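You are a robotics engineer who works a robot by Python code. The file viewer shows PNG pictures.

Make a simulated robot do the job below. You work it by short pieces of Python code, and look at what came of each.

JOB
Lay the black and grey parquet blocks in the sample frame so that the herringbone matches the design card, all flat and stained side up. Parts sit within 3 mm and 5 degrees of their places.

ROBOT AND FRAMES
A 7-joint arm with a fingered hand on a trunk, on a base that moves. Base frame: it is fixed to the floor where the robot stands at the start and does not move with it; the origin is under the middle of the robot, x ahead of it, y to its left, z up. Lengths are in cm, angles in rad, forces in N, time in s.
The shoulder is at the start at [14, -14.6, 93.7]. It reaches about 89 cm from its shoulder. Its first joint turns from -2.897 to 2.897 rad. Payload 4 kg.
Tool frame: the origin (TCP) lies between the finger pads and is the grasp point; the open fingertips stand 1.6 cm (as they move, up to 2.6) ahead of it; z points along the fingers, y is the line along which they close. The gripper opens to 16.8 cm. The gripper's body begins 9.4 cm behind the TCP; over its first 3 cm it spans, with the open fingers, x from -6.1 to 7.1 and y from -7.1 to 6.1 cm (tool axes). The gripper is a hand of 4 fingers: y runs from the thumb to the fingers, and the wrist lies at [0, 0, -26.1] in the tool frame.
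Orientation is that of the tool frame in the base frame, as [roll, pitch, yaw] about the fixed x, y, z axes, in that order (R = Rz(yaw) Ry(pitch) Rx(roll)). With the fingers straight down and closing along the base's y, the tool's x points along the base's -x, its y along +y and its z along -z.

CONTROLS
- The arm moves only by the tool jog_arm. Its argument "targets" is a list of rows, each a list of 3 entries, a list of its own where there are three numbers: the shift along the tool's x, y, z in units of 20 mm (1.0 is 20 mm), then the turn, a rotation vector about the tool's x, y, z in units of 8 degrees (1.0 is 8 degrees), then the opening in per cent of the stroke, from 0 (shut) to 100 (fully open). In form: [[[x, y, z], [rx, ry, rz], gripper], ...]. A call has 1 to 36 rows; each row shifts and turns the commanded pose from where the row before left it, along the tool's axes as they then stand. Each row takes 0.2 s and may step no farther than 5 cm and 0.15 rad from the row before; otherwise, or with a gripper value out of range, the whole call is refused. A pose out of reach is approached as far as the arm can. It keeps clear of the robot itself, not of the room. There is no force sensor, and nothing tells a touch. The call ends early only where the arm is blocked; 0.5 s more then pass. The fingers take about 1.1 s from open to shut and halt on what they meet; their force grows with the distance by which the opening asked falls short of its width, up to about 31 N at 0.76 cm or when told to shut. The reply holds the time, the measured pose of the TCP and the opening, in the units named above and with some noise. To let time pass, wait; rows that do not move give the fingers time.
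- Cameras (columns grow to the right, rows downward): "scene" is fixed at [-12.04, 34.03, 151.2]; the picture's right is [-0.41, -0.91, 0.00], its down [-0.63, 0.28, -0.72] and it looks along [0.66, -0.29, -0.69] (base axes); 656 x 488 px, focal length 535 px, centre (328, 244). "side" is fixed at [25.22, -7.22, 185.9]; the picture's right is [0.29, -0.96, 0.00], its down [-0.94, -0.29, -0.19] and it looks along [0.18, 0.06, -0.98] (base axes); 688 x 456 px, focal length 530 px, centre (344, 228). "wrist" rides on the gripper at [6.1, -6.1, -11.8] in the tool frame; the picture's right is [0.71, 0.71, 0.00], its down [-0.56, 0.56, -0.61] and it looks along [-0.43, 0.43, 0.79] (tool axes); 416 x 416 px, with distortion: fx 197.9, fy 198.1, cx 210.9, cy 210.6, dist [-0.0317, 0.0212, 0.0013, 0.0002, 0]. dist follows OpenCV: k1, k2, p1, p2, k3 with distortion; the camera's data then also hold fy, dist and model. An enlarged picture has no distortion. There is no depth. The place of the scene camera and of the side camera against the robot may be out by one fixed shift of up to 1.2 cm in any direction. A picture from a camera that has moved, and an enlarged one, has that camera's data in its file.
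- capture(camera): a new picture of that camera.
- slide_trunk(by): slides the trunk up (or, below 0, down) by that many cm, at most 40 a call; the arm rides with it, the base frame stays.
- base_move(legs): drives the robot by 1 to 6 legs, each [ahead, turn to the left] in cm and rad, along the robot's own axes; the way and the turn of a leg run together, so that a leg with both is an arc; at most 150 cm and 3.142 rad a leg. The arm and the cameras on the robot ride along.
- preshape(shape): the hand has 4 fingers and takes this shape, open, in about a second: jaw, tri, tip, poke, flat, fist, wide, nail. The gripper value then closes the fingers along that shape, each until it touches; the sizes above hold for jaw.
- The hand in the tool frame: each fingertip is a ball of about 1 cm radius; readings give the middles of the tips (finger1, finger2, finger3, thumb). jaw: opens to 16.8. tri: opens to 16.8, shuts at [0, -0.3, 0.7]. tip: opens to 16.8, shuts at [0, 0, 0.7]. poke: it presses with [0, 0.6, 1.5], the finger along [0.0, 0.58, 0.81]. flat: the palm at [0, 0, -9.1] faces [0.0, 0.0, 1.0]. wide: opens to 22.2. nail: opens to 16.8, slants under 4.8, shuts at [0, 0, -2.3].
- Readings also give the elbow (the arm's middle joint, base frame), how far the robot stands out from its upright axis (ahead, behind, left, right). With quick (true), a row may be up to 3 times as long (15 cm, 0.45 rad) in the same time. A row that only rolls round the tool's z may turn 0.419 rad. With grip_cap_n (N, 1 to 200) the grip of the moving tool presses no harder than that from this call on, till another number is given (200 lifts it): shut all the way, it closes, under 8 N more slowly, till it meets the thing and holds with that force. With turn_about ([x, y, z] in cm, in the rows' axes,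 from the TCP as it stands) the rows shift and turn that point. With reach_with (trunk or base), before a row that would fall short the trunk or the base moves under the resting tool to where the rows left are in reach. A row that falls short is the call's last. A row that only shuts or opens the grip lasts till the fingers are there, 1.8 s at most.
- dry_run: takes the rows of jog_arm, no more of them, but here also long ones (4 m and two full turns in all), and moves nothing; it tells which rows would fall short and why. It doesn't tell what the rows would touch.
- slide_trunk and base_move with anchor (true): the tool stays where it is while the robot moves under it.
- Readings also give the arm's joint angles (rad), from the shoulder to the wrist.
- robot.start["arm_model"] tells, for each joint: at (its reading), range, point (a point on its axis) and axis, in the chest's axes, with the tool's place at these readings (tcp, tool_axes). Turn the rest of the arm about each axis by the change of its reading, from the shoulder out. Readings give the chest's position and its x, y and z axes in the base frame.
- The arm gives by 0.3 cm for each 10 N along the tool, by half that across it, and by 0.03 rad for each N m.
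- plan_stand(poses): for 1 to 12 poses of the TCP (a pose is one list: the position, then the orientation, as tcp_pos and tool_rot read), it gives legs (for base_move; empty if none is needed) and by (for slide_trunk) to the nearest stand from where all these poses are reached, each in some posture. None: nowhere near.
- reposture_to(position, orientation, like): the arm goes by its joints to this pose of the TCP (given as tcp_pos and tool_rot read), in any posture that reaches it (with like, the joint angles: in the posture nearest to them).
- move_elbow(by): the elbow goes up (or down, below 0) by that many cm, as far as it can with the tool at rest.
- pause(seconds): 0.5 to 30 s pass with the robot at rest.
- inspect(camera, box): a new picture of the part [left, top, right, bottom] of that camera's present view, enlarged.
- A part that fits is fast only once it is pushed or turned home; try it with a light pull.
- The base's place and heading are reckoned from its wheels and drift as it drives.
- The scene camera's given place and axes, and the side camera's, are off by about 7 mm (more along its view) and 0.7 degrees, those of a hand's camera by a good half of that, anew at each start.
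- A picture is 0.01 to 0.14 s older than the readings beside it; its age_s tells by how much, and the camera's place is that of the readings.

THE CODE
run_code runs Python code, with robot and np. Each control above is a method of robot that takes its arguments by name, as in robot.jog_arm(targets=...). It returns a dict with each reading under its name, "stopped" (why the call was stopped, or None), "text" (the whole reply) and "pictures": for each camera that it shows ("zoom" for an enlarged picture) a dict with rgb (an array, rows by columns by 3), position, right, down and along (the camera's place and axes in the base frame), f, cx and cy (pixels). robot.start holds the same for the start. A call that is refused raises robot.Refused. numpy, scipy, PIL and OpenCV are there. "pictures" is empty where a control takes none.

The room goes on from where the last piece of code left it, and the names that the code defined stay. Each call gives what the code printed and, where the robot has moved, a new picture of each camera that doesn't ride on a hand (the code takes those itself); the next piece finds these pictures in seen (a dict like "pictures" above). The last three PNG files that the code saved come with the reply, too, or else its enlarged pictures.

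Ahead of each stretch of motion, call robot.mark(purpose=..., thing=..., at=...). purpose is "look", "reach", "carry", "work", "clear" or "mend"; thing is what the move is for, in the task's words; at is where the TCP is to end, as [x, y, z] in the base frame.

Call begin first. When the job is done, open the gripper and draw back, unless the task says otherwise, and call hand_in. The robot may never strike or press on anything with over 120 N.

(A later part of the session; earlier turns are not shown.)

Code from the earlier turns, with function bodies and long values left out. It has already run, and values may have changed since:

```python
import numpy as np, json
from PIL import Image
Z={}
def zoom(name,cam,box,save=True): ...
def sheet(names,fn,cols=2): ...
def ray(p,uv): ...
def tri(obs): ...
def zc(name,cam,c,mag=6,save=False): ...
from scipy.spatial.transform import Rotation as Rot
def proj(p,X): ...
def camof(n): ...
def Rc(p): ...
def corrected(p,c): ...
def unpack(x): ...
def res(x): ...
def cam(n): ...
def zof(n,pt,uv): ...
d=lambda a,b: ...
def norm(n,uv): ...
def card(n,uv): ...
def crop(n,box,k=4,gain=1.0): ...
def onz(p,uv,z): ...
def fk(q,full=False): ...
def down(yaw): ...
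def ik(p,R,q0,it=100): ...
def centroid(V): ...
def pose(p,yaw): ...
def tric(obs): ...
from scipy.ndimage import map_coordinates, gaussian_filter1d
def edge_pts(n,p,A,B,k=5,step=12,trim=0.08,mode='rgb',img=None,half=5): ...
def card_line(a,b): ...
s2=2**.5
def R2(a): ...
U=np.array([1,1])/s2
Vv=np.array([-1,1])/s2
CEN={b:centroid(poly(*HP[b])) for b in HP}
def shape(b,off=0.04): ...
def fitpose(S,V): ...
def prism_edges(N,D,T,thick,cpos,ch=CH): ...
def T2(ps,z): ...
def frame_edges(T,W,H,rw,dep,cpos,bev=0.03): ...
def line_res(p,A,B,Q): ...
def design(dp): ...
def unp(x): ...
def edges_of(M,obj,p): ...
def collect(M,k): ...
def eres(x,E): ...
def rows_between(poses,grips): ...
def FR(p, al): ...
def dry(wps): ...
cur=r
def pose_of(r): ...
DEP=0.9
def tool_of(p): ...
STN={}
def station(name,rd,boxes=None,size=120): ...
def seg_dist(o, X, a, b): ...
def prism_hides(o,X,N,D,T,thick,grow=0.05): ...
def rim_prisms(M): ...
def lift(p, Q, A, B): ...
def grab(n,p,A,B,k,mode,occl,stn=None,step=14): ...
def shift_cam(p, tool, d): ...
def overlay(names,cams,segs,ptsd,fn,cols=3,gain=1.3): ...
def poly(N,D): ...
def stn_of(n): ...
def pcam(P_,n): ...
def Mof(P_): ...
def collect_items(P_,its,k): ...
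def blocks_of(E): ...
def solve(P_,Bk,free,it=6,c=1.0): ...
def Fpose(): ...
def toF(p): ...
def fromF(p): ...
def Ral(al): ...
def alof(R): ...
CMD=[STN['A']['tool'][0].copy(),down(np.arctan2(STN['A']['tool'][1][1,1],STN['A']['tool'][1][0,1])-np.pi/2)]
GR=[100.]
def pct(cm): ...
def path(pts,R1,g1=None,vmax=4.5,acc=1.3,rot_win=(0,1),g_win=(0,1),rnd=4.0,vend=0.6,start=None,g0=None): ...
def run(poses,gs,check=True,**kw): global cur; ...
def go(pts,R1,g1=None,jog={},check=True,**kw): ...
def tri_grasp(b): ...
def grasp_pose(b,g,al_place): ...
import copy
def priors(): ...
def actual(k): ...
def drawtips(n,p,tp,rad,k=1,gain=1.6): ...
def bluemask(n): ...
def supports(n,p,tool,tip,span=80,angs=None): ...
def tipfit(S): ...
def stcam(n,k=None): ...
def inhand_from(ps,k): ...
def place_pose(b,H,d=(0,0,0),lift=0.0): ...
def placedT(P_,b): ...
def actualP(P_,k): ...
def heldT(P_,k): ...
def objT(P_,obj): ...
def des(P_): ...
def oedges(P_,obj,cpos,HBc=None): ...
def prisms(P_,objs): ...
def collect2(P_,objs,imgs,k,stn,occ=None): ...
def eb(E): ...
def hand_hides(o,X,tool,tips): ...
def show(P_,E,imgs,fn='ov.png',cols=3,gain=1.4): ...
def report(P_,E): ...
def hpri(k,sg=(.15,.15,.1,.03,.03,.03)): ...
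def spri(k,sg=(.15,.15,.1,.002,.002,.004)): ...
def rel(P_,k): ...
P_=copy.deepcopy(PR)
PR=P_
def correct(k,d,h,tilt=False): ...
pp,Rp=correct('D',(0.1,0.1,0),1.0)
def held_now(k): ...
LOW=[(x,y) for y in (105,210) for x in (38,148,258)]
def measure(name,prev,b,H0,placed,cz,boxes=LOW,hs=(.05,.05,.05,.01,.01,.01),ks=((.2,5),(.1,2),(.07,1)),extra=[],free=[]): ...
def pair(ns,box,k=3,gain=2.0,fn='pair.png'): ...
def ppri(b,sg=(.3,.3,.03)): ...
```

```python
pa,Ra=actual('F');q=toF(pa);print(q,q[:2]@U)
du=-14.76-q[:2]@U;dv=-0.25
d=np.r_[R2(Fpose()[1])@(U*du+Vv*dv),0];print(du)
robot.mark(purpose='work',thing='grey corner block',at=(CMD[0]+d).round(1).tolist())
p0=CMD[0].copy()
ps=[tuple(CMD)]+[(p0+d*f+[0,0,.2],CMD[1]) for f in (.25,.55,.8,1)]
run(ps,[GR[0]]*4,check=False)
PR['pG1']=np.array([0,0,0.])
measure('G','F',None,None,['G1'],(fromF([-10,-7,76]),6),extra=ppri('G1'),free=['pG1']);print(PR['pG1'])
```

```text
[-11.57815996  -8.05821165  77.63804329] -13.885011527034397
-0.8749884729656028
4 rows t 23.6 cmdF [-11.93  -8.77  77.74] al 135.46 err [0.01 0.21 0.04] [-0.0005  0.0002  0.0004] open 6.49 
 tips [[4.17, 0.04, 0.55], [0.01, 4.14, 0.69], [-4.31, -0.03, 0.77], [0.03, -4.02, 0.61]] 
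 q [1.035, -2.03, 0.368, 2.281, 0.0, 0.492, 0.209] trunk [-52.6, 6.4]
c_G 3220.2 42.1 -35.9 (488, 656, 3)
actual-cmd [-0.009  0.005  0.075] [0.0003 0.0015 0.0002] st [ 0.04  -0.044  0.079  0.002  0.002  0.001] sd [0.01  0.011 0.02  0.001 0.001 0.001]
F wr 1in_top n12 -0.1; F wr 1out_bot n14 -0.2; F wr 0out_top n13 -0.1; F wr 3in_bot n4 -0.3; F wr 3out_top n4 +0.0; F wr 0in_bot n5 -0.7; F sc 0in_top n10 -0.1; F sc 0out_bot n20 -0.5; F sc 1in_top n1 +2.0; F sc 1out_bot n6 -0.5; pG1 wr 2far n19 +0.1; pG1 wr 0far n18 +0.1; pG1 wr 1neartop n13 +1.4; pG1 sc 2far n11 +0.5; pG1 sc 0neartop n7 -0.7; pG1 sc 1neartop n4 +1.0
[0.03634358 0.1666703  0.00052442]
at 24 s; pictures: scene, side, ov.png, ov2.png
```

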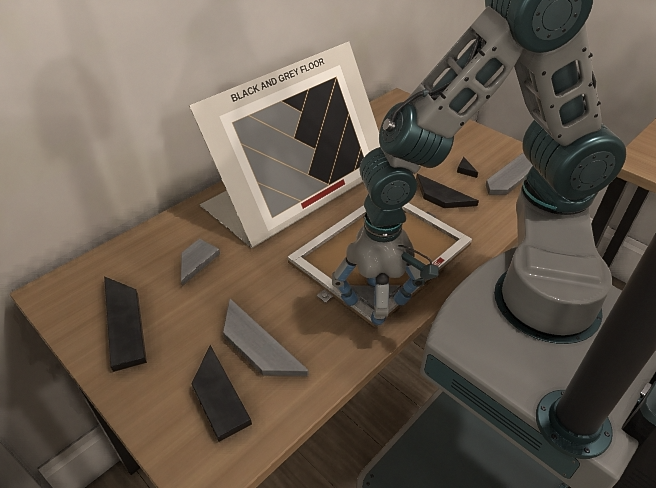

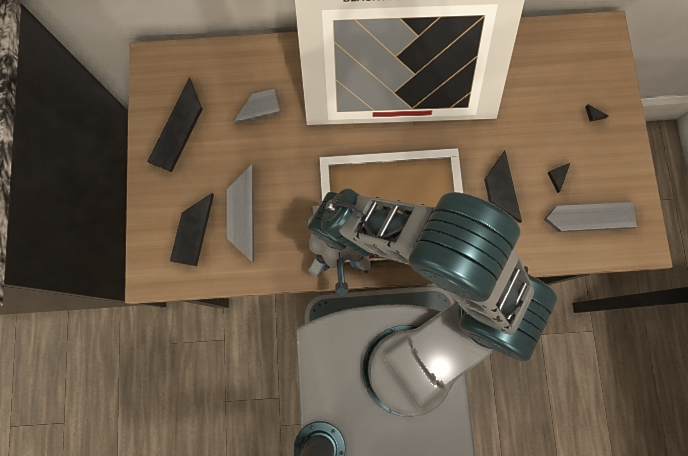

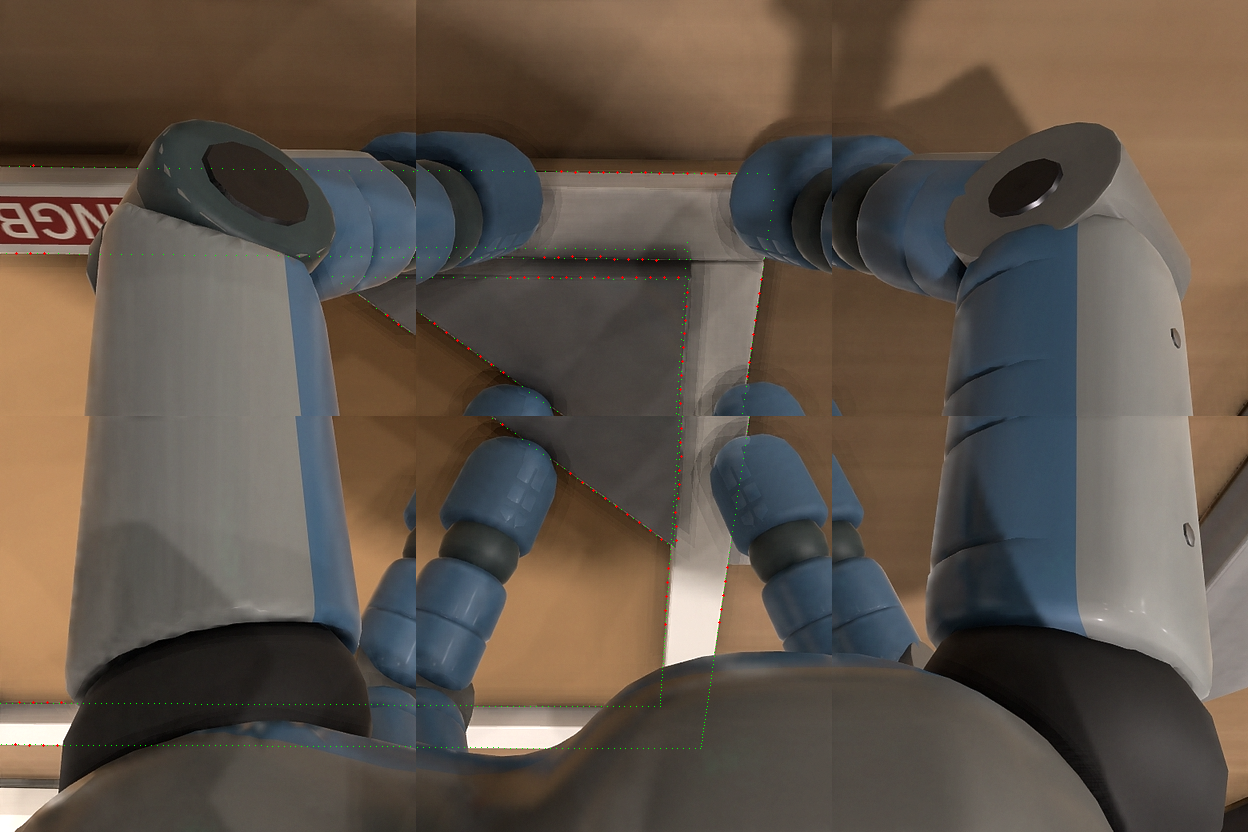

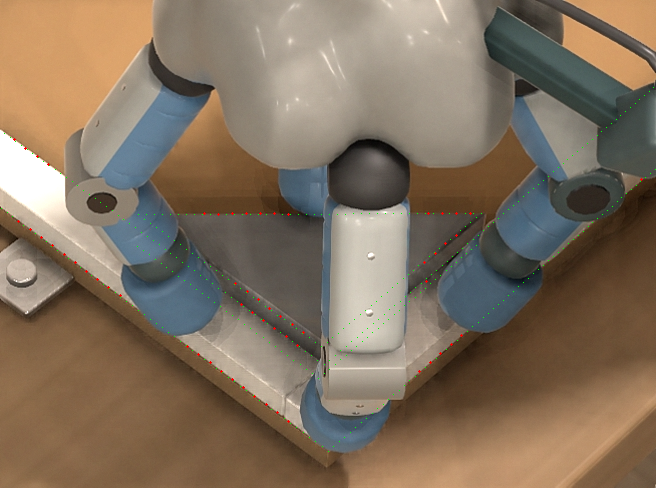

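```python
d=np.r_[R2(Fpose()[1])@np.array([-0.03,-0.22]),-0.05]
run([tuple(CMD),(CMD[0]+d,CMD[1])],[GR[0]],check=False)
measure('H','G',None,None,['G1'],(fromF([-10,-7,76]),6),extra=ppri('G1'),free=['pG1']);print(PR['pG1'])
pair(['wG_1','wH_1'],(130,200,330,400),3)
```

```text
1 rows t 24.3 cmdF [-11.96  -8.99  77.69] al 135.46 err [0.12 0.23 0.05] [ 0.002  -0.002  -0.0026] open 6.5 
 tips [[4.17, 0.04, 0.55], [0.01, 4.14, 0.69], [-4.31, -0.03, 0.77], [0.03, -4.02, 0.61]] 
 q [1.033, -2.037, 0.365, 2.286, 0.003, 0.489, 0.216] trunk [-52.6, 6.4]
c_H 3220.2 42.1 -35.9 (488, 656, 3)
actual-cmd [0.102 0.038 0.124] [ 0.0026 -0.0011 -0.0008] st [ 0.054 -0.204  0.029  0.002  0.002 -0.   ] sd [0.012 0.011 0.021 0.001 0.001 0.001]
F wr 1in_top n12 +0.5; F wr 0out_top n13 -0.0; F wr 1out_bot n13 -1.5; F wr 3in_bot n4 -0.5; F wr 3out_top n4 +0.1; F wr 0in_bot n6 -0.7; F sc 0in_top n10 -0.2; F sc 0out_bot n20 -0.5; F sc 1in_top n2 -0.6; F sc 1out_bot n4 -0.3; pG1 wr 2far n17 +0.1; pG1 wr 0far n17 +0.0; pG1 wr 1neartop n14 +0.8; pG1 sc 2far n11 +0.1; pG1 sc 0neartop n6 -0.8; pG1 sc 1neartop n4 +1.5
[ 0.03545822  0.19708209 -0.00106971]
at 24 s; pictures: scene, side, ov.png, ov2.png, pair.png
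```

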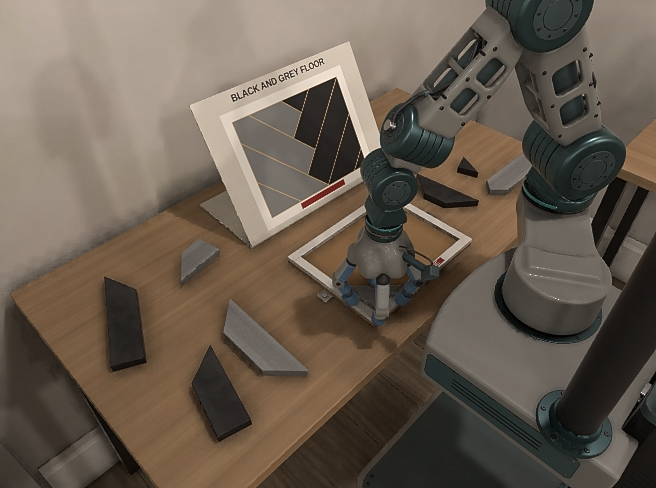

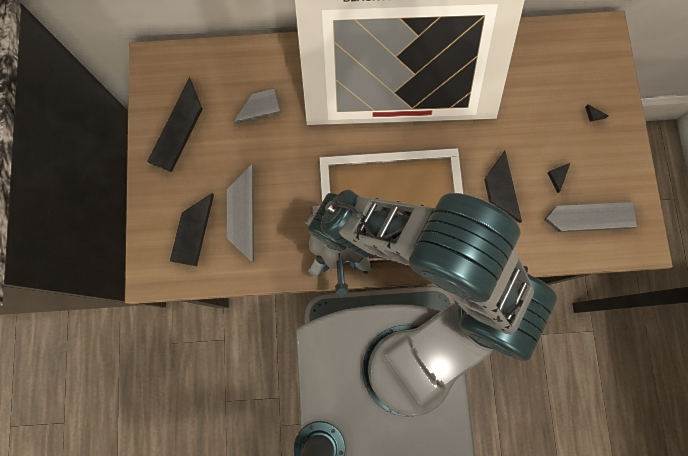

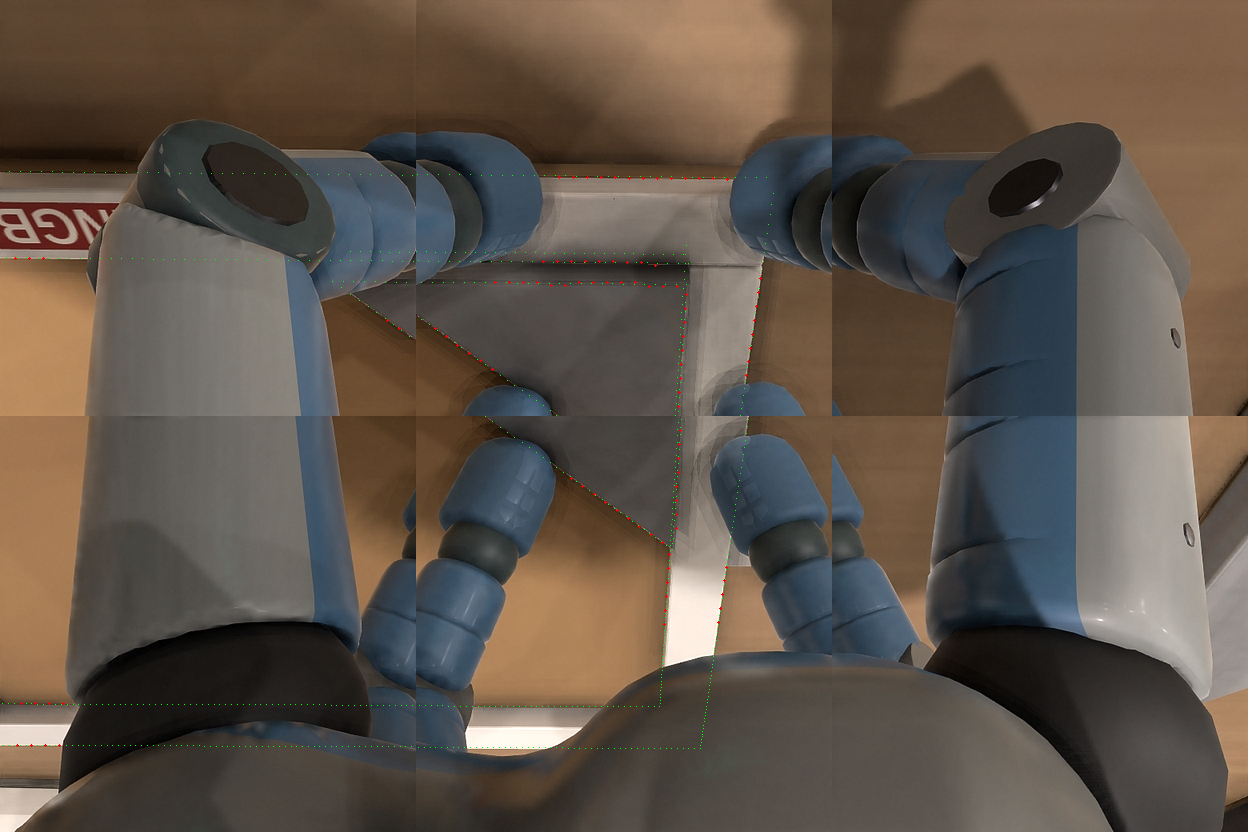

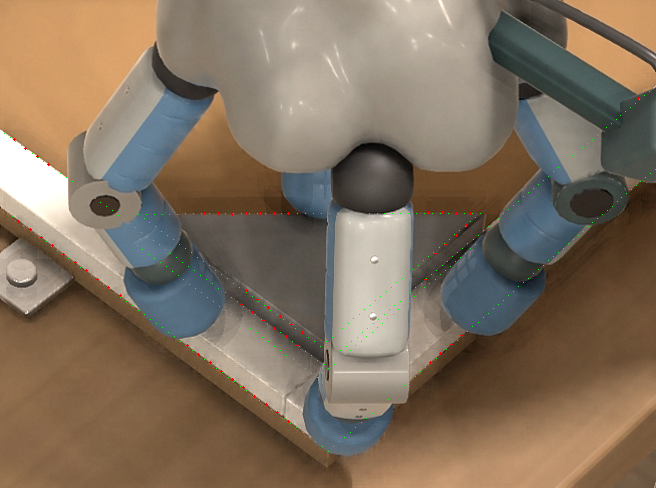

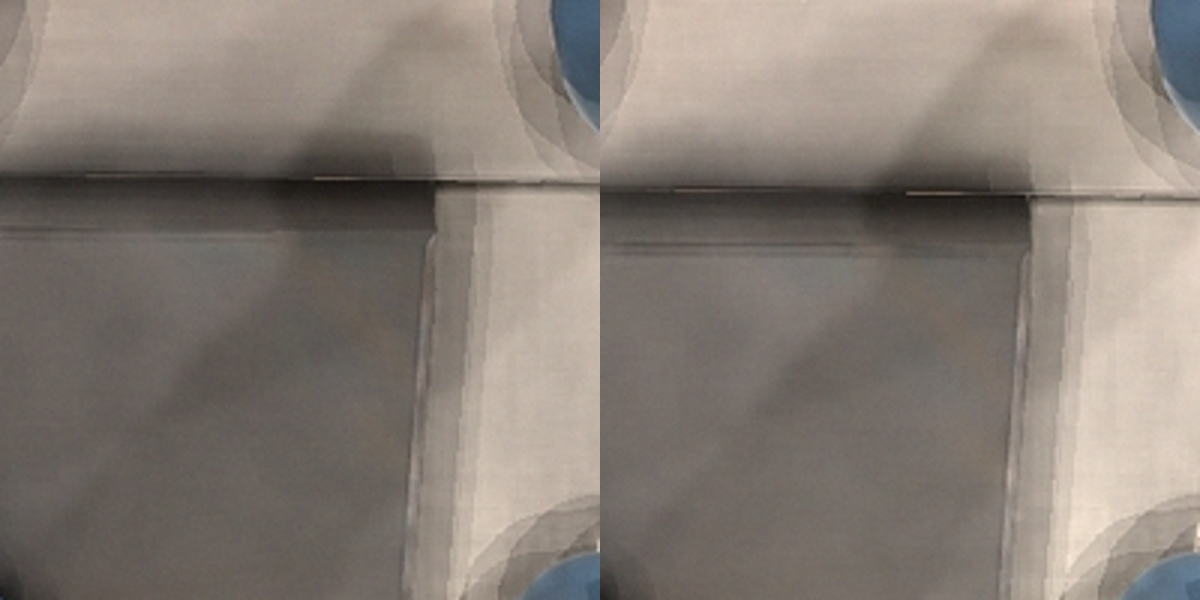

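```python
def tipdata(k,lst,tips=None,span=80):
    S={};tips=STN[k]['tips'] if tips is None else tips
    for i,n in lst:
        try: v=supports(n,pcam(PR,n),actual(k),tips[i],span=span)
        except Exception as ex: v=[]
        if v: S[(k,i,n)]=v
    return S
def sym(r): return np.array([[r,0,.7],[0,r,.7],[-r,0,.7],[0,-r,.7]])
S={}
S.update(tipdata('F',[(0,'wF_1'),(0,'wF_2'),(3,'wF_1'),(1,'wF_4'),(2,'wF_4'),(0,'c_F'),(1,'c_F'),(3,'c_F')],sym(4.15)))
S.update(tipdata('G',[(0,'c_G'),(1,'c_G'),(3,'c_G')],sym(4.15)))
s=tipfit(sum(S.values(),[]));k0=0
for k,v in S.items(): print(k,s.fun[k0:k0+len(v)].round(2));k0+=len(v)
S2=tipdata('E',[(3,'wE_1'),(1,'wE_4'),(1,'c_E'),(3,'c_E')],sym(3.16),60)
s=tipfit(sum(S2.values(),[]));k0=0
for k,v in S2.items(): print(k,s.fun[k0:k0+len(v)].round(2));k0+=len(v)
print(actual('E')[0][2]-PR['z'][2],actual('F')[0][2]-PR['z'][2],actual('G')[0][2]-PR['z'][2])
```

```text
fit [0.267 0.449 0.395 1.212 0.965] rms 0.023 lowest below middle 1.509 at radial 0.5 inner reach 0.926 at z 0.35
('F', 1, 'wF_4') [-0.    0.01 -0.   -0.    0.01 -0.02 -0.04 -0.06 -0.06 -0.04 -0.   -0.
 -0.   -0.01 -0.02  0.   -0.01]
('F', 2, 'wF_4') [0.06 0.08 0.08 0.09 0.11 0.11 0.1  0.08 0.05 0.02 0.03 0.03 0.06 0.05
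 0.05 0.05 0.02]
('F', 1, 'c_F') [ 0.02 -0.01 -0.03 -0.03 -0.04 -0.03 -0.02  0.   -0.01 -0.02 -0.02 -0.01
 -0.03 -0.03 -0.03 -0.03 -0.02]
('F', 3, 'c_F') [ 0.02  0.02  0.01 -0.    0.01 -0.01 -0.02 -0.02 -0.01 -0.05 -0.06 -0.06
 -0.07 -0.07 -0.05 -0.02 -0.02]
('G', 1, 'c_G') [ 0.06  0.06  0.03  0.03  0.03  0.05  0.05  0.06  0.05  0.04  0.03  0.02
 -0.01 -0.02 -0.03 -0.04 -0.04]
('G', 3, 'c_G') [ 0.01  0.01  0.    0.    0.02  0.02  0.01  0.01  0.02 -0.02 -0.03 -0.02
 -0.02 -0.02  0.    0.01 -0.02]
fit [0.315 0.18  0.786 1.306 1.163] rms 0.028 lowest below middle 1.444 at radial 0.42 inner reach 0.949 at z 0.08
('E', 3, 'wE_1') [ 0.03  0.01  0.02 -0.01 -0.01 -0.03 -0.02 -0.01 -0.01 -0.02 -0.02 -0.
  0.01]
('E', 1, 'wE_4') [ 0.18  0.22  0.18  0.09  0.03 -0.01 -0.01 -0.  ]
('E', 1, 'c_E') [ 0.09  0.08  0.07  0.05  0.05  0.08  0.06  0.05  0.02  0.01 -0.01 -0.04
 -0.05]
('E', 3, 'c_E') [ 0.02  0.   -0.   -0.01 -0.02 -0.03 -0.01 -0.03 -0.05 -0.11 -0.12 -0.1
 -0.05]
2.189278129707702 2.253035948242413 2.4338358572332766
at 24 s; pictures: none, as the robot has not moved
```

```python
def leg_grasp(b,rho=.85):
    N,D=des(PR)[b];V=poly(N,D);Ls=np.linalg.norm(np.roll(V,-1,0)-V,axis=1);i=Ls.argmax();L=Ls[i]/s2
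    a=(L+0.414*rho)/3;return V[(i+2)%3]+N[i]*a*s2,a+rho
gB5,rB5=leg_grasp('B5');xy,al=grasp_pose('B5',gB5,180);print(gB5,rB5,toF(xy),al)
robot.mark(purpose='reach',thing='small black corner block',at=np.r_[xy,76.5].round(1).tolist())
p0=CMD[0].copy()
go([p0+[0,0,5],np.r_[xy,83],np.r_[xy,80]],Ral(al),pct(2*(rB5+.7-.95)),g_win=(.25,.8),rot_win=(.15,.9),rnd=3)
def measure_table(name,objs,boxes=None,ks=((.4,8),(.15,3),(.07,1))):
    station(name,cur,boxes);PR['st'+name]=np.zeros(6);STN[name]['cmd']=(CMD[0].copy(),CMD[1].copy())
    for k,c in ks:
        E=collect2(PR,objs,STN[name]['tiles'],k,name);sd=solve(PR,eb(E)+spri(name,(.15,.15,.07,.0015,.0015,.004)),['st'+name],c=c)
    STN[name]['E']=E;pa,Ra=actual(name)
    print('actual-cmd',(pa-CMD[0]).round(3),Rot.from_matrix(Ra@CMD[1].T).as_rotvec().round(4),'st',PR['st'+name].round(3),'sd',sd['st'+name].round(3))
    report(PR,E);show(PR,E,STN[name]['tiles'])
measure_table('I',['B5','B4'])
zc('s_G1','side',(350,235),6);zc('c_G1','scene',(375,295),6)
crop('s_G1',(190,130,470,380),4,1.5).save('g1.png')
```

```text
[-0.12998449  0.07362077] 2.1929280175805204 [46.18019026 17.70906676] 98.48910718117773
19 rows t 28.5 cmdF [46.18 17.71 80.  ] al 98.49 err [-0.12  0.15 -0.07] [-0.0026  0.0027  0.0007] open 4.05 
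 tips [[2.95, -0.01, 0.66], [-0.02, 2.96, 0.59], [-2.86, -0.02, 0.61], [-0.02, -2.92, 0.68]] 
 q [1.012, -0.335, 1.148, 0.752, 0.009, 1.244, -0.829] trunk [-52.6, 6.4]
actual-cmd [-0.046  0.061 -0.016] [-0.0021  0.0031  0.001 ] st [ 0.03  -0.188  0.045 -0.     0.     0.001] sd [0.033 0.021 0.058 0.001 0.001 0.004]
B5 wr 0near n4 -0.7; B5 wr 1near n5 -0.4; B5 wr 2far n7 -0.1; B5 wr 0neartop n4 +0.1; B5 wr 1neartop n4 -0.7
s_G1 3168.8 311.1 186.1 (456, 688, 3)
c_G1 3220.2 48.1 -59.9 (488, 656, 3)
at 29 s; pictures: scene, side, ov.png, g1.png
```

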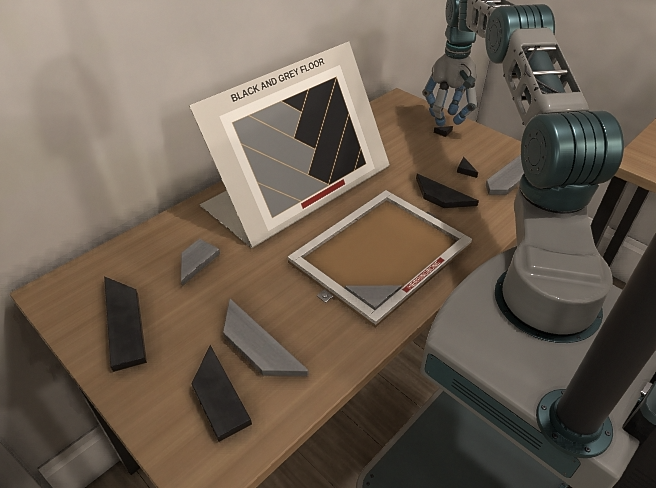

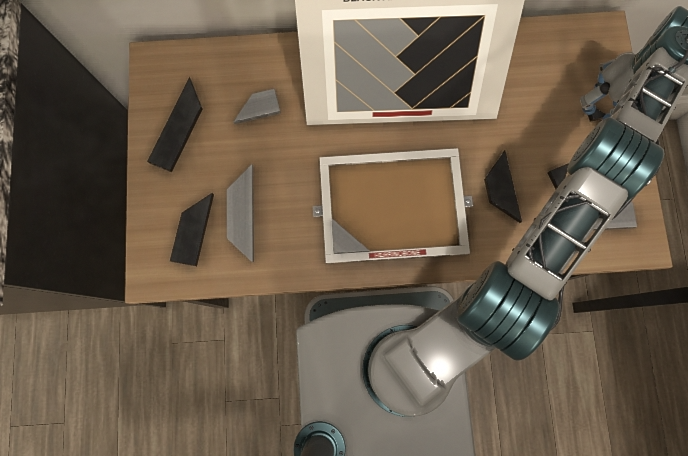

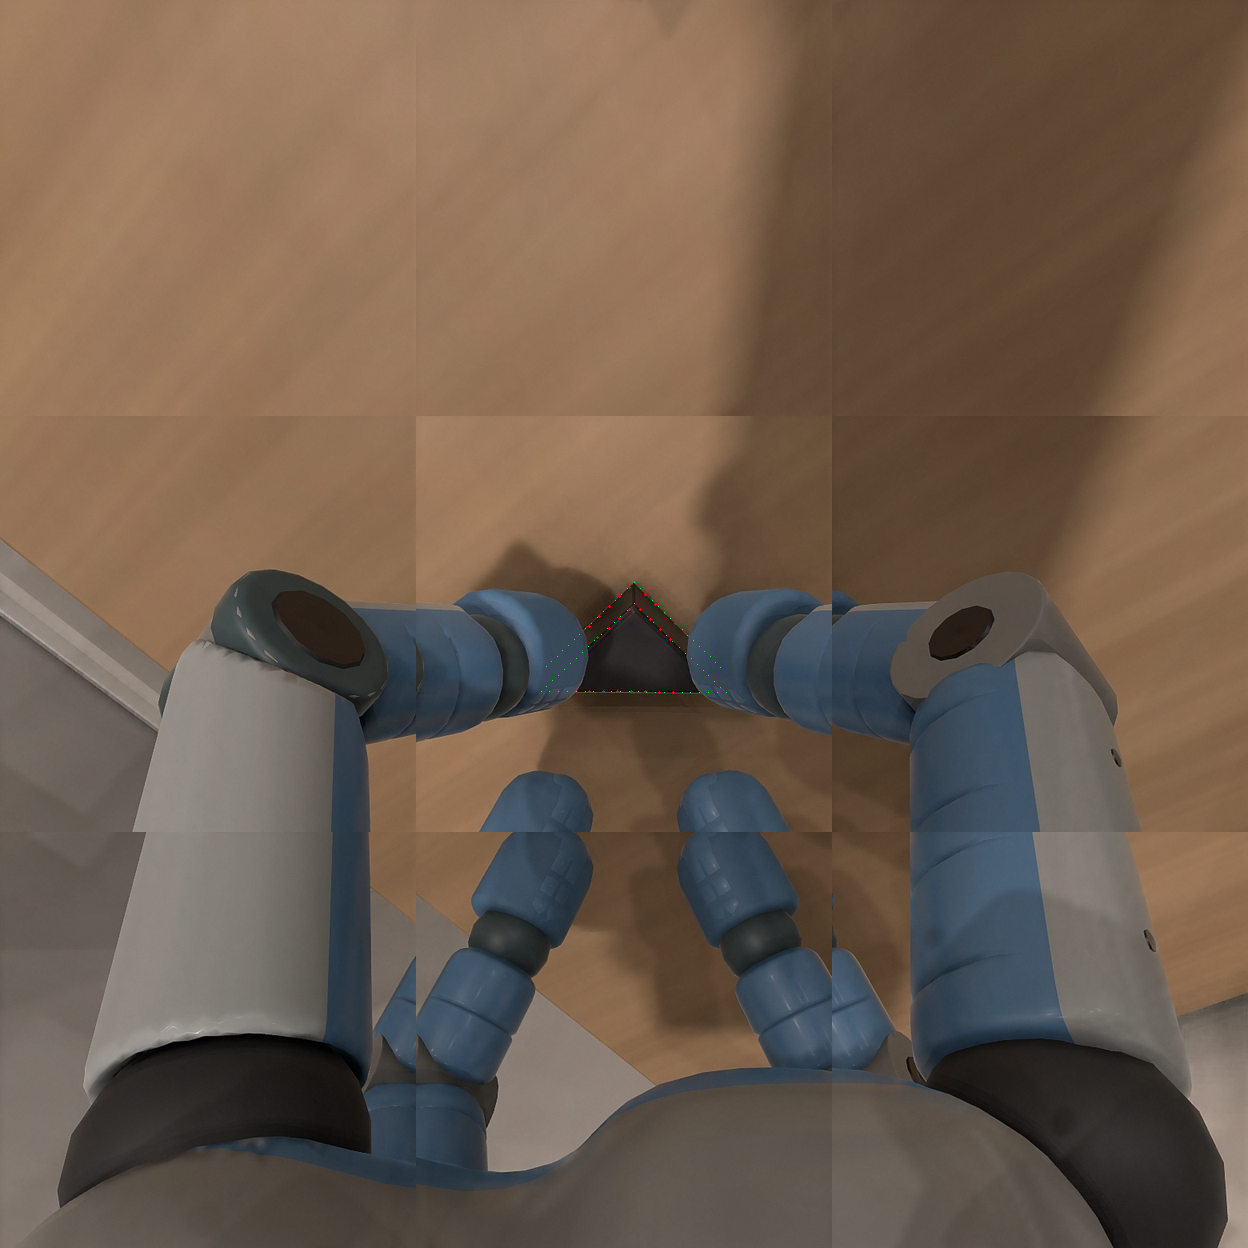

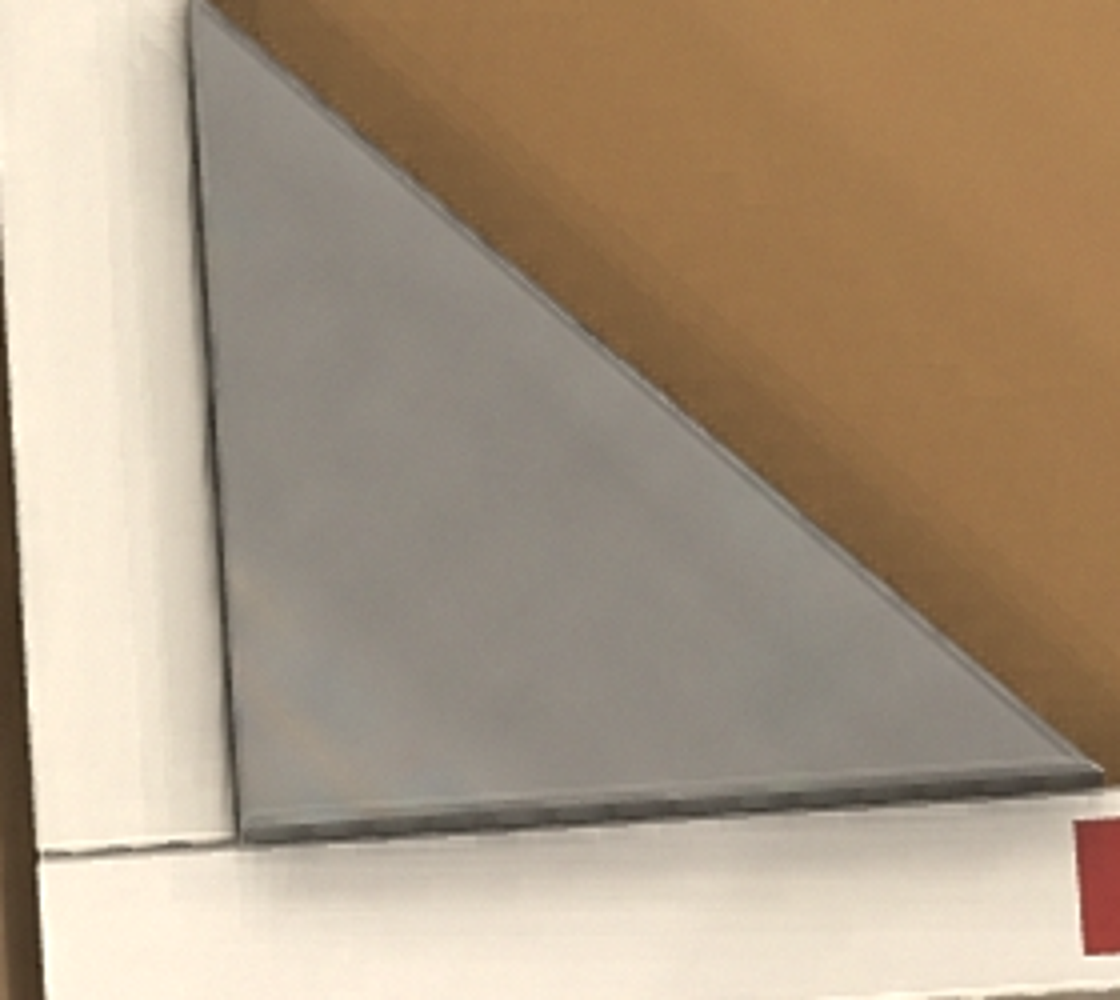

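```python
def placedT(P_,b):
    q=P_['p'+b];c,th=P_['F'][:2],P_['F'][2]
    R,t=T2(np.r_[c+R2(th)@(CEN[b]+q[:2]),th+q[2]],P_['z'][2]-DEP+P_['z'][1])
    if len(q)>3: R=R@Rot.from_rotvec([q[4],q[5],0]).as_matrix();t=t+[0,0,q[3]]
    return R,t
P_=copy.deepcopy(PR);P_['pG1']=np.array([0.,.1,0,0,0,0])
for k,c in ((.2,3),(.1,1)):
    E=collect2(P_,['F','pG1'],['s_G1','c_G1'],k,None)
    sd=solve(P_,eb(E)+ppri('G1',(.3,.3,.03,.3,.03,.03)),['pG1'],c=c)
print(P_['pG1'].round(3),sd['pG1'].round(3));report(P_,E)
show(P_,E,['c_G1'],'ov2.png',1,1.4);Image.open('ov2.png').crop((130,150,520,470)).resize((1170,960),Image.BICUBIC).save('ov2.png')
crop('c_G1',(130,150,520,470),3,1.5).save('g1.png')
```

```text
[-0.074  0.013  0.004  0.208  0.001  0.011] [0.007 0.009 0.002 0.014 0.006 0.005]
F si 0in_bot n9 -0.6; F si 0out_top n26 +0.1; F si 1in_top n30 +0.3; F si 1out_bot n15 -0.7; F sc 0in_top n28 -0.1; F sc 0out_bot n28 -0.5; F sc 1in_top n29 +0.4; F sc 1out_bot n28 -0.6; pG1 si 0far n15 +0.6; pG1 si 2far n21 +0.2; pG1 si 1neartop n15 +0.9; pG1 sc 2far n24 -0.1; pG1 sc 0neartop n16 -1.2; pG1 sc 1neartop n14 +1.4
at 29 s; pictures: ov2.png, g1.png
```

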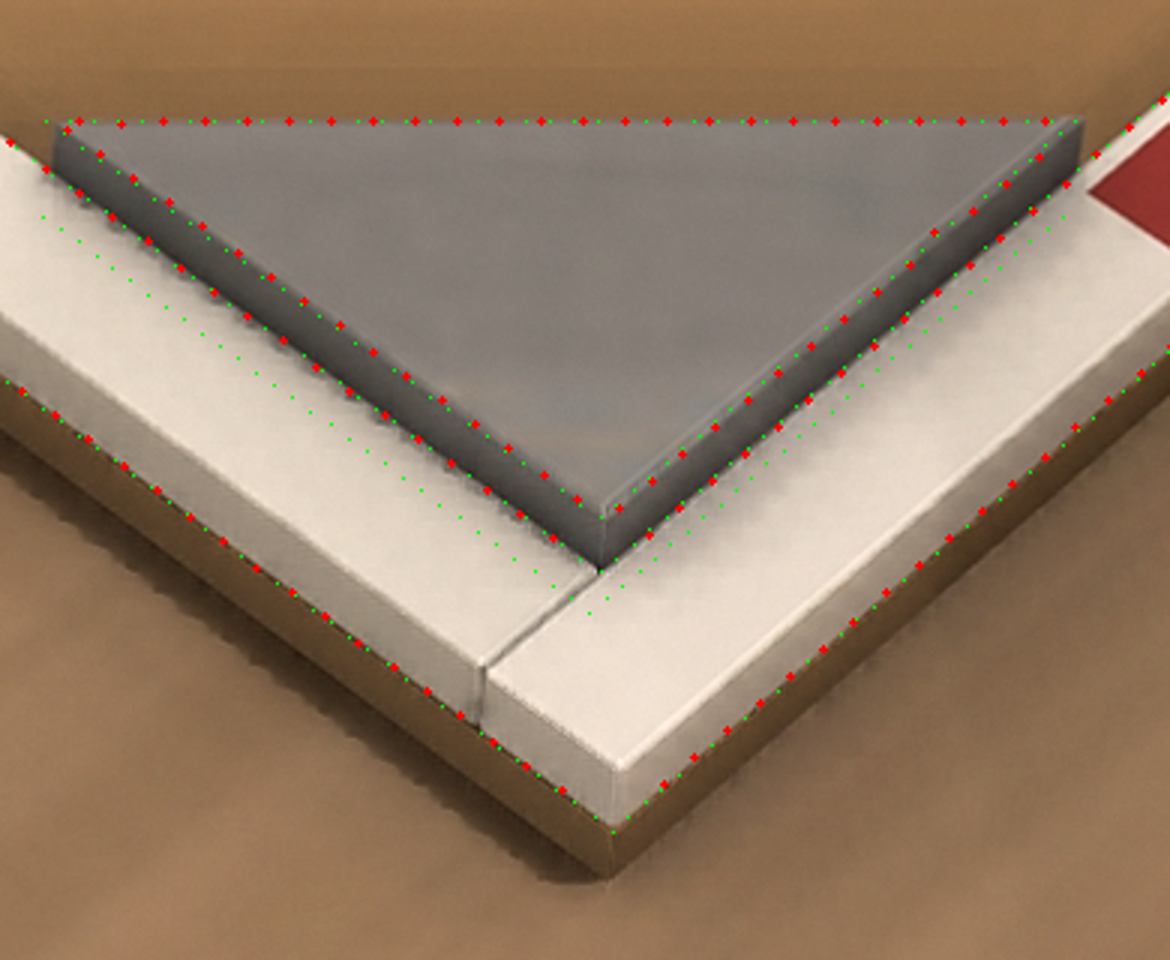

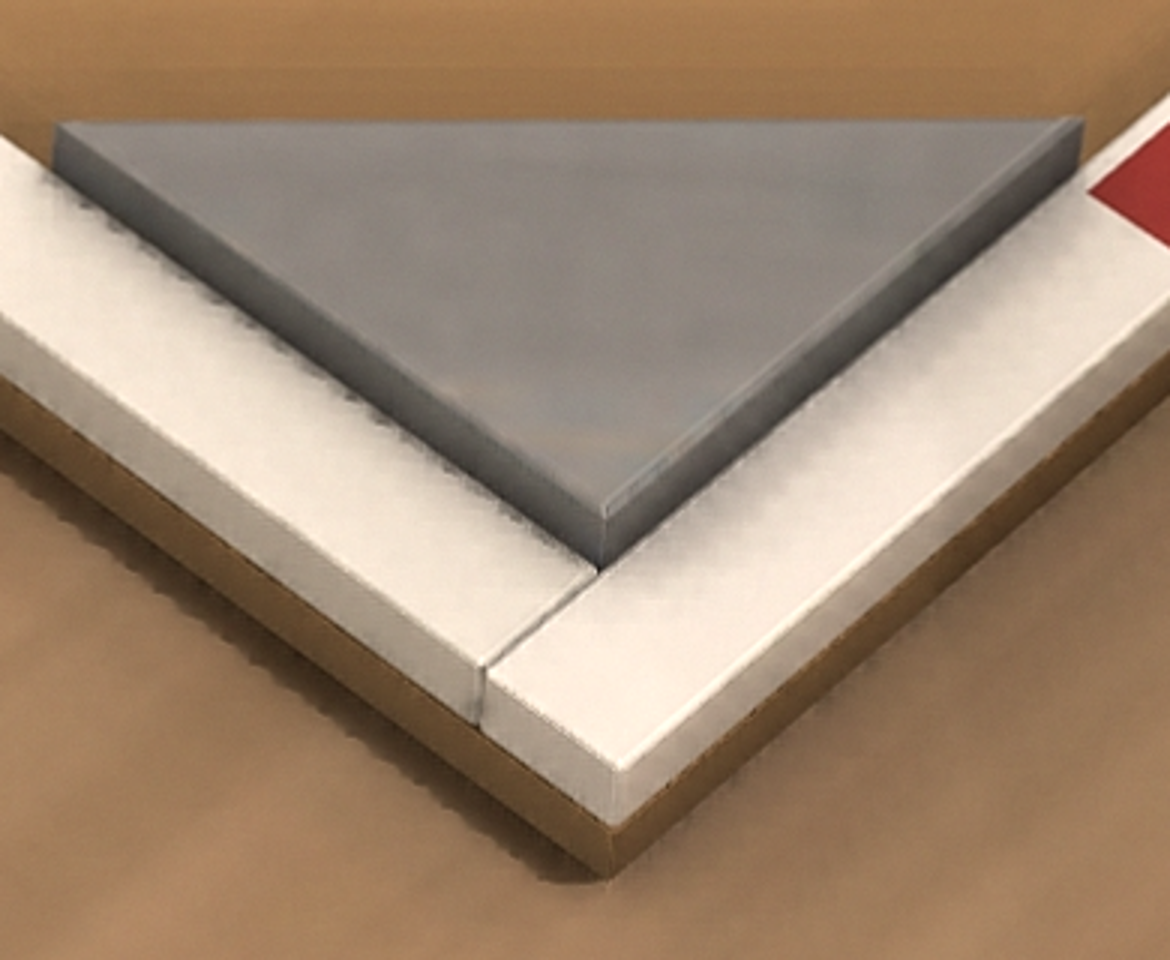

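```python
def ortho(n,p,X,Y,z):
    G=fromF(np.stack([X.ravel(),Y.ravel(),np.full(X.size,z)],1));uv=proj(p,G)-.5
    g=np.log(Z[n]['rgb'].astype(float).sum(2)+10)
    return map_coordinates(g,[uv[:,1],uv[:,0]],order=1,cval=np.nan).reshape(X.shape)
def sweep(n1,n2,xr,yr,P_=PR,zs=np.arange(73.2,74.3,.05)):
    X,Y=np.meshgrid(np.arange(*xr,.04),np.arange(*yr,.03));sc=[]
    for z in zs:
        a,b=[ortho(n,pcam(P_,n),X,Y,z) for n in (n1,n2)]
        a,b=[np.nanmean(v,1) for v in (a,b)];a,b=[gaussian_filter1d(v,1.5)-gaussian_filter1d(v,12) for v in (a,b)]
        sc.append(np.corrcoef(a[15:-15],b[15:-15])[0,1])
    sc=np.array(sc);print(n1,n2,xr,yr,'z',zs[np.nanargmax(sc)].round(2),np.nanmax(sc).round(2))
sweep('sF1','cF1',(-20,-17.5),(3,14));sweep('sF4','cF4',(-14,-8),(-16,-12.5));sweep('sF1','cF1',(-12,-4),(12.5,15))
sweep('sG2b','ckG2',(-28.5,-26),(-9,2));sweep('skG1','ckG1',(34,38),(9,13))
sweep('wB_1','ckG1',(35,39),(9.5,13));sweep('wC_1','ckG1',(35,39),(9.5,13))
crop('c_hB',(130,270,360,440),5,1.8).save('g1.png')
zc('wI_z','wrist',(211,160),6);crop('wI_z',(60,40,360,340),3,2.5).save('b5.png')
```

```text
sF1 cF1 (-20, -17.5) (3, 14) z 73.6 0.99
code45:10: RuntimeWarning: Mean of empty slice
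  a,b=[np.nanmean(v,1) for v in (a,b)];a,b=[gaussian_filter1d(v,1.5)-gaussian_filter1d(v,12) for v in (a,b)]
Traceback (most recent call last):
  File "code45", line 13, in <module>
    sweep('sF1','cF1',(-20,-17.5),(3,14));sweep('sF4','cF4',(-14,-8),(-16,-12.5));sweep('sF1','cF1',(-12,-4),(12.5,15))
                                          ~~~~~^^^^^^^^^^^^^^^^^^^^^^^^^^^^^^^^^^
  File "code45", line 12, in sweep
    sc=np.array(sc);print(n1,n2,xr,yr,'z',zs[np.nanargmax(sc)].round(2),np.nanmax(sc).round(2))
                                             ~~~~~~~~~~~~^^^^
ValueError: All-NaN slice encountered
at 29 s; pictures: none, as the robot has not moved
```

```python
for a in [('sF4','cF4',(-14,-10),(-14,-12)),('sF1','cF1',(-12,-4),(12.2,15)),('sG2b','ckG2',(-28.5,-26),(-9,2)),('skG1','ckG1',(34,38),(9,13)),('wB_1','ckG1',(35,39),(9.5,13)),('wC_1','ckG1',(35,39),(9.5,13))]:
    try: sweep(*a)
    except Exception as ex: print(a,'n/a')
crop('c_hB',(130,270,360,440),5,1.8).save('g1.png')
zc('wI_z','wrist',(211,160),6);crop('wI_z',(60,40,360,340),3,2.5).save('b5.png')
```

```text
sF4 cF4 (-14, -10) (-14, -12) z 73.5 0.97
sF1 cF1 (-12, -4) (12.2, 15) z 73.2 -0.25
sG2b ckG2 (-28.5, -26) (-9, 2) z 73.6 0.99
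skG1 ckG1 (34, 38) (9, 13) z 73.65 0.99
wB_1 ckG1 (35, 39) (9.5, 13) z 73.65 0.97
wC_1 ckG1 (35, 39) (9.5, 13) z 73.75 0.72
wI_z 1182.6 210.4 509.2 (416, 416, 3)
at 29 s; pictures: g1.png, b5.png
```

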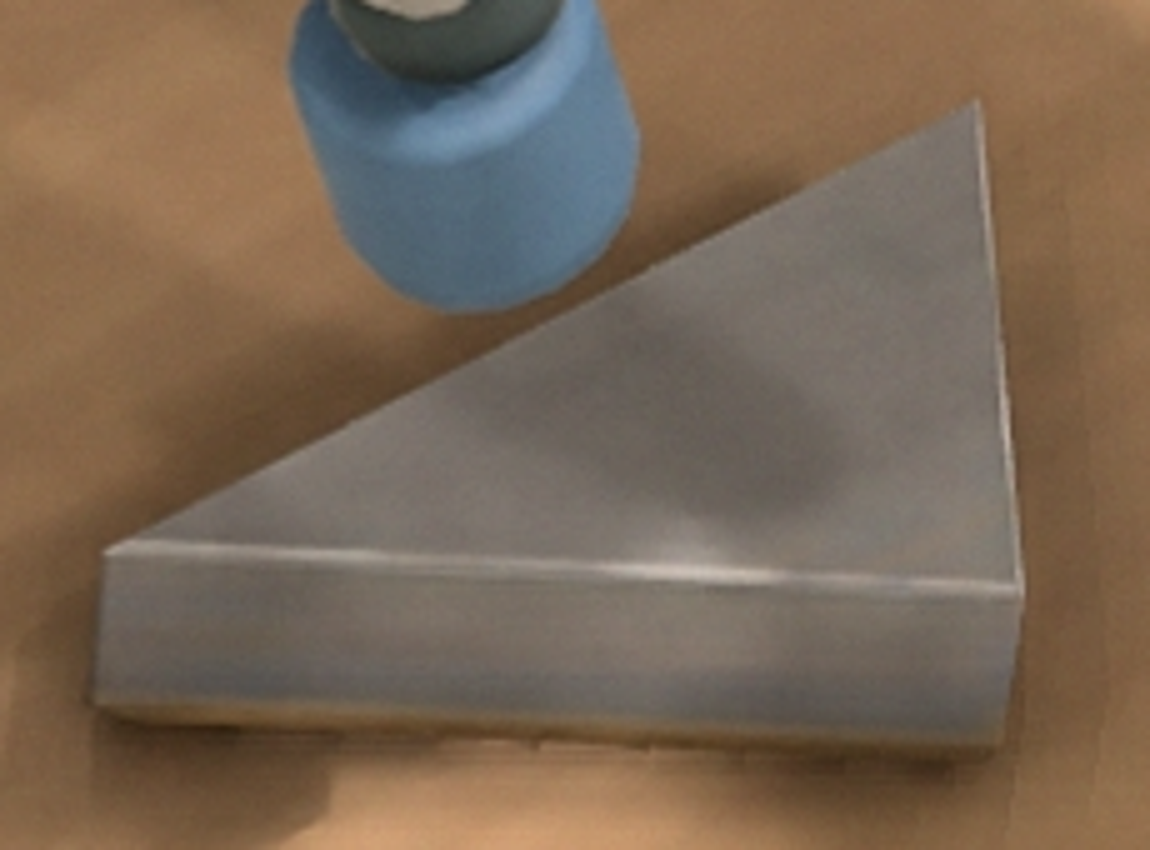

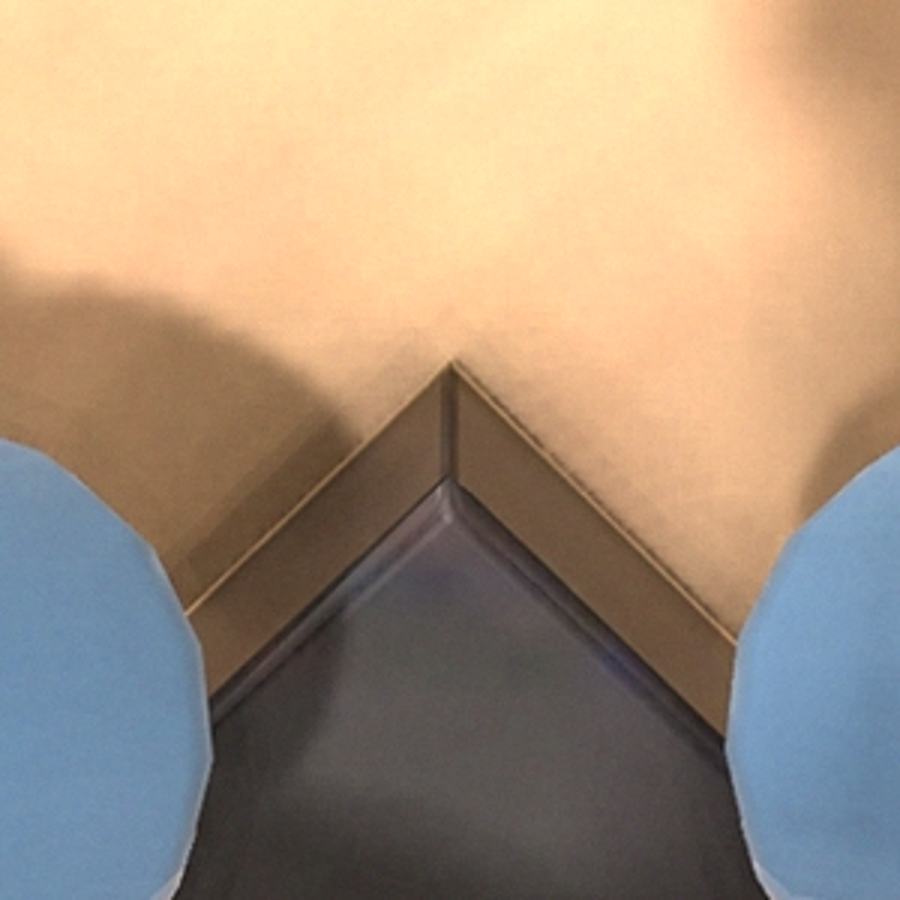

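```python
DEP=PR['z'][1]-0.81
PR['pG1']=np.array([-.03,-.01,0.])
def descend_grasp(b,g,alp,k,dz=1.1,cap=6,**kw):
    pa,Ra=actual(k);off=pa-CMD[0];yo=Rot.from_matrix(Ra@CMD[1].T).as_rotvec()[2]
    xy,al=grasp_pose(b,g,alp);tgt=np.r_[xy,PR['z'][0]+dz]
    ps,gs=path([tgt-off],Ral(al-np.degrees(yo)),vmax=2,acc=.9,vend=.4)
    ps+=[ps[-1],ps[-1]];gs+=[gs[-1],0]
    run(ps,gs,grip_cap_n=cap)
def at_grasp(name,prev,b,others=[],boxes=None):
    station(name,cur,boxes);STN[name]['cmd']=(CMD[0].copy(),CMD[1].copy())
    pa,Ra=actual(prev);c0=STN[prev]['cmd'];p,R=STN[name]['tool']
    pe=CMD[0]+pa-c0[0];Re=Ra@c0[1].T@CMD[1]
    print('reading-expected',(p+PR['st'+prev][:3]-pe).round(3))
    PR['st'+name]=np.r_[(pe-p+PR['st'+prev][:3])/2,PR['st'+prev][3:]]
    P_=copy.deepcopy(PR);s0=PR['st'+name].copy()
    for k,c in ((.4,8),(.15,3),(.07,1)):
        E=collect2(P_,[b]+others,STN[name]['tiles'],k,name)
        sd=solve(P_,eb(E)+[(['st'+name],lambda P_:(P_['st'+name]-s0)/np.array([.05,.05,.05,.0015,.0015,.002]),False),([b],lambda P_:(P_[b]-PR[b])/np.array([.3,.3,.05]),False)],[b,'st'+name],c=c)
    PR['st'+name]=P_['st'+name];STN[name]['E']=E
    print('block moved',(P_[b]-PR[b]).round(3),'tcp above top',round(actual(name)[0][2]-PR['z'][0],3));report(P_,E);show(P_,E,STN[name]['tiles'])
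    H=inhand_from(P_[b],name);print('in hand',H[1].round(3));return H
descend_grasp('B5',gB5,180,'I')
HELD=at_grasp('J','I','B5',boxes=[(148,105),(148,210),(176,160)])
zc('c_J','scene',(445,120),6,True);
```

```text
6 rows t 31.0 cmdF [46.25 17.73 76.51] al 98.43 err [-0.02  0.33  0.06] [-0.0044  0.0017  0.0017] open 2.54 
 tips [[1.96, -0.02, 0.7], [0.04, 1.97, 0.67], [-2.03, 0.02, 0.66], [0.07, -2.14, 0.58]] 
 q [1.009, -0.332, 1.206, 0.74, 0.01, 1.197, -0.829] trunk [-52.0, 7.0]
reading-expected [ 0.134 -0.038  0.132]
block moved [ 0.084 -0.054  0.013] tcp above top 1.169
B5 wr 0near n2 -0.7; B5 wr 1near n2 +0.3; B5 wr 2far n8 -0.1; B5 wr 0neartop n2 +0.3; B5 wr 1neartop n2 -0.5
in hand [ 0.038 -0.128  1.17 ]
c_J 3220.2 -373.1 987.3 (488, 656, 3)
at 31 s; pictures: scene, side, ov.png, c_J.png
```

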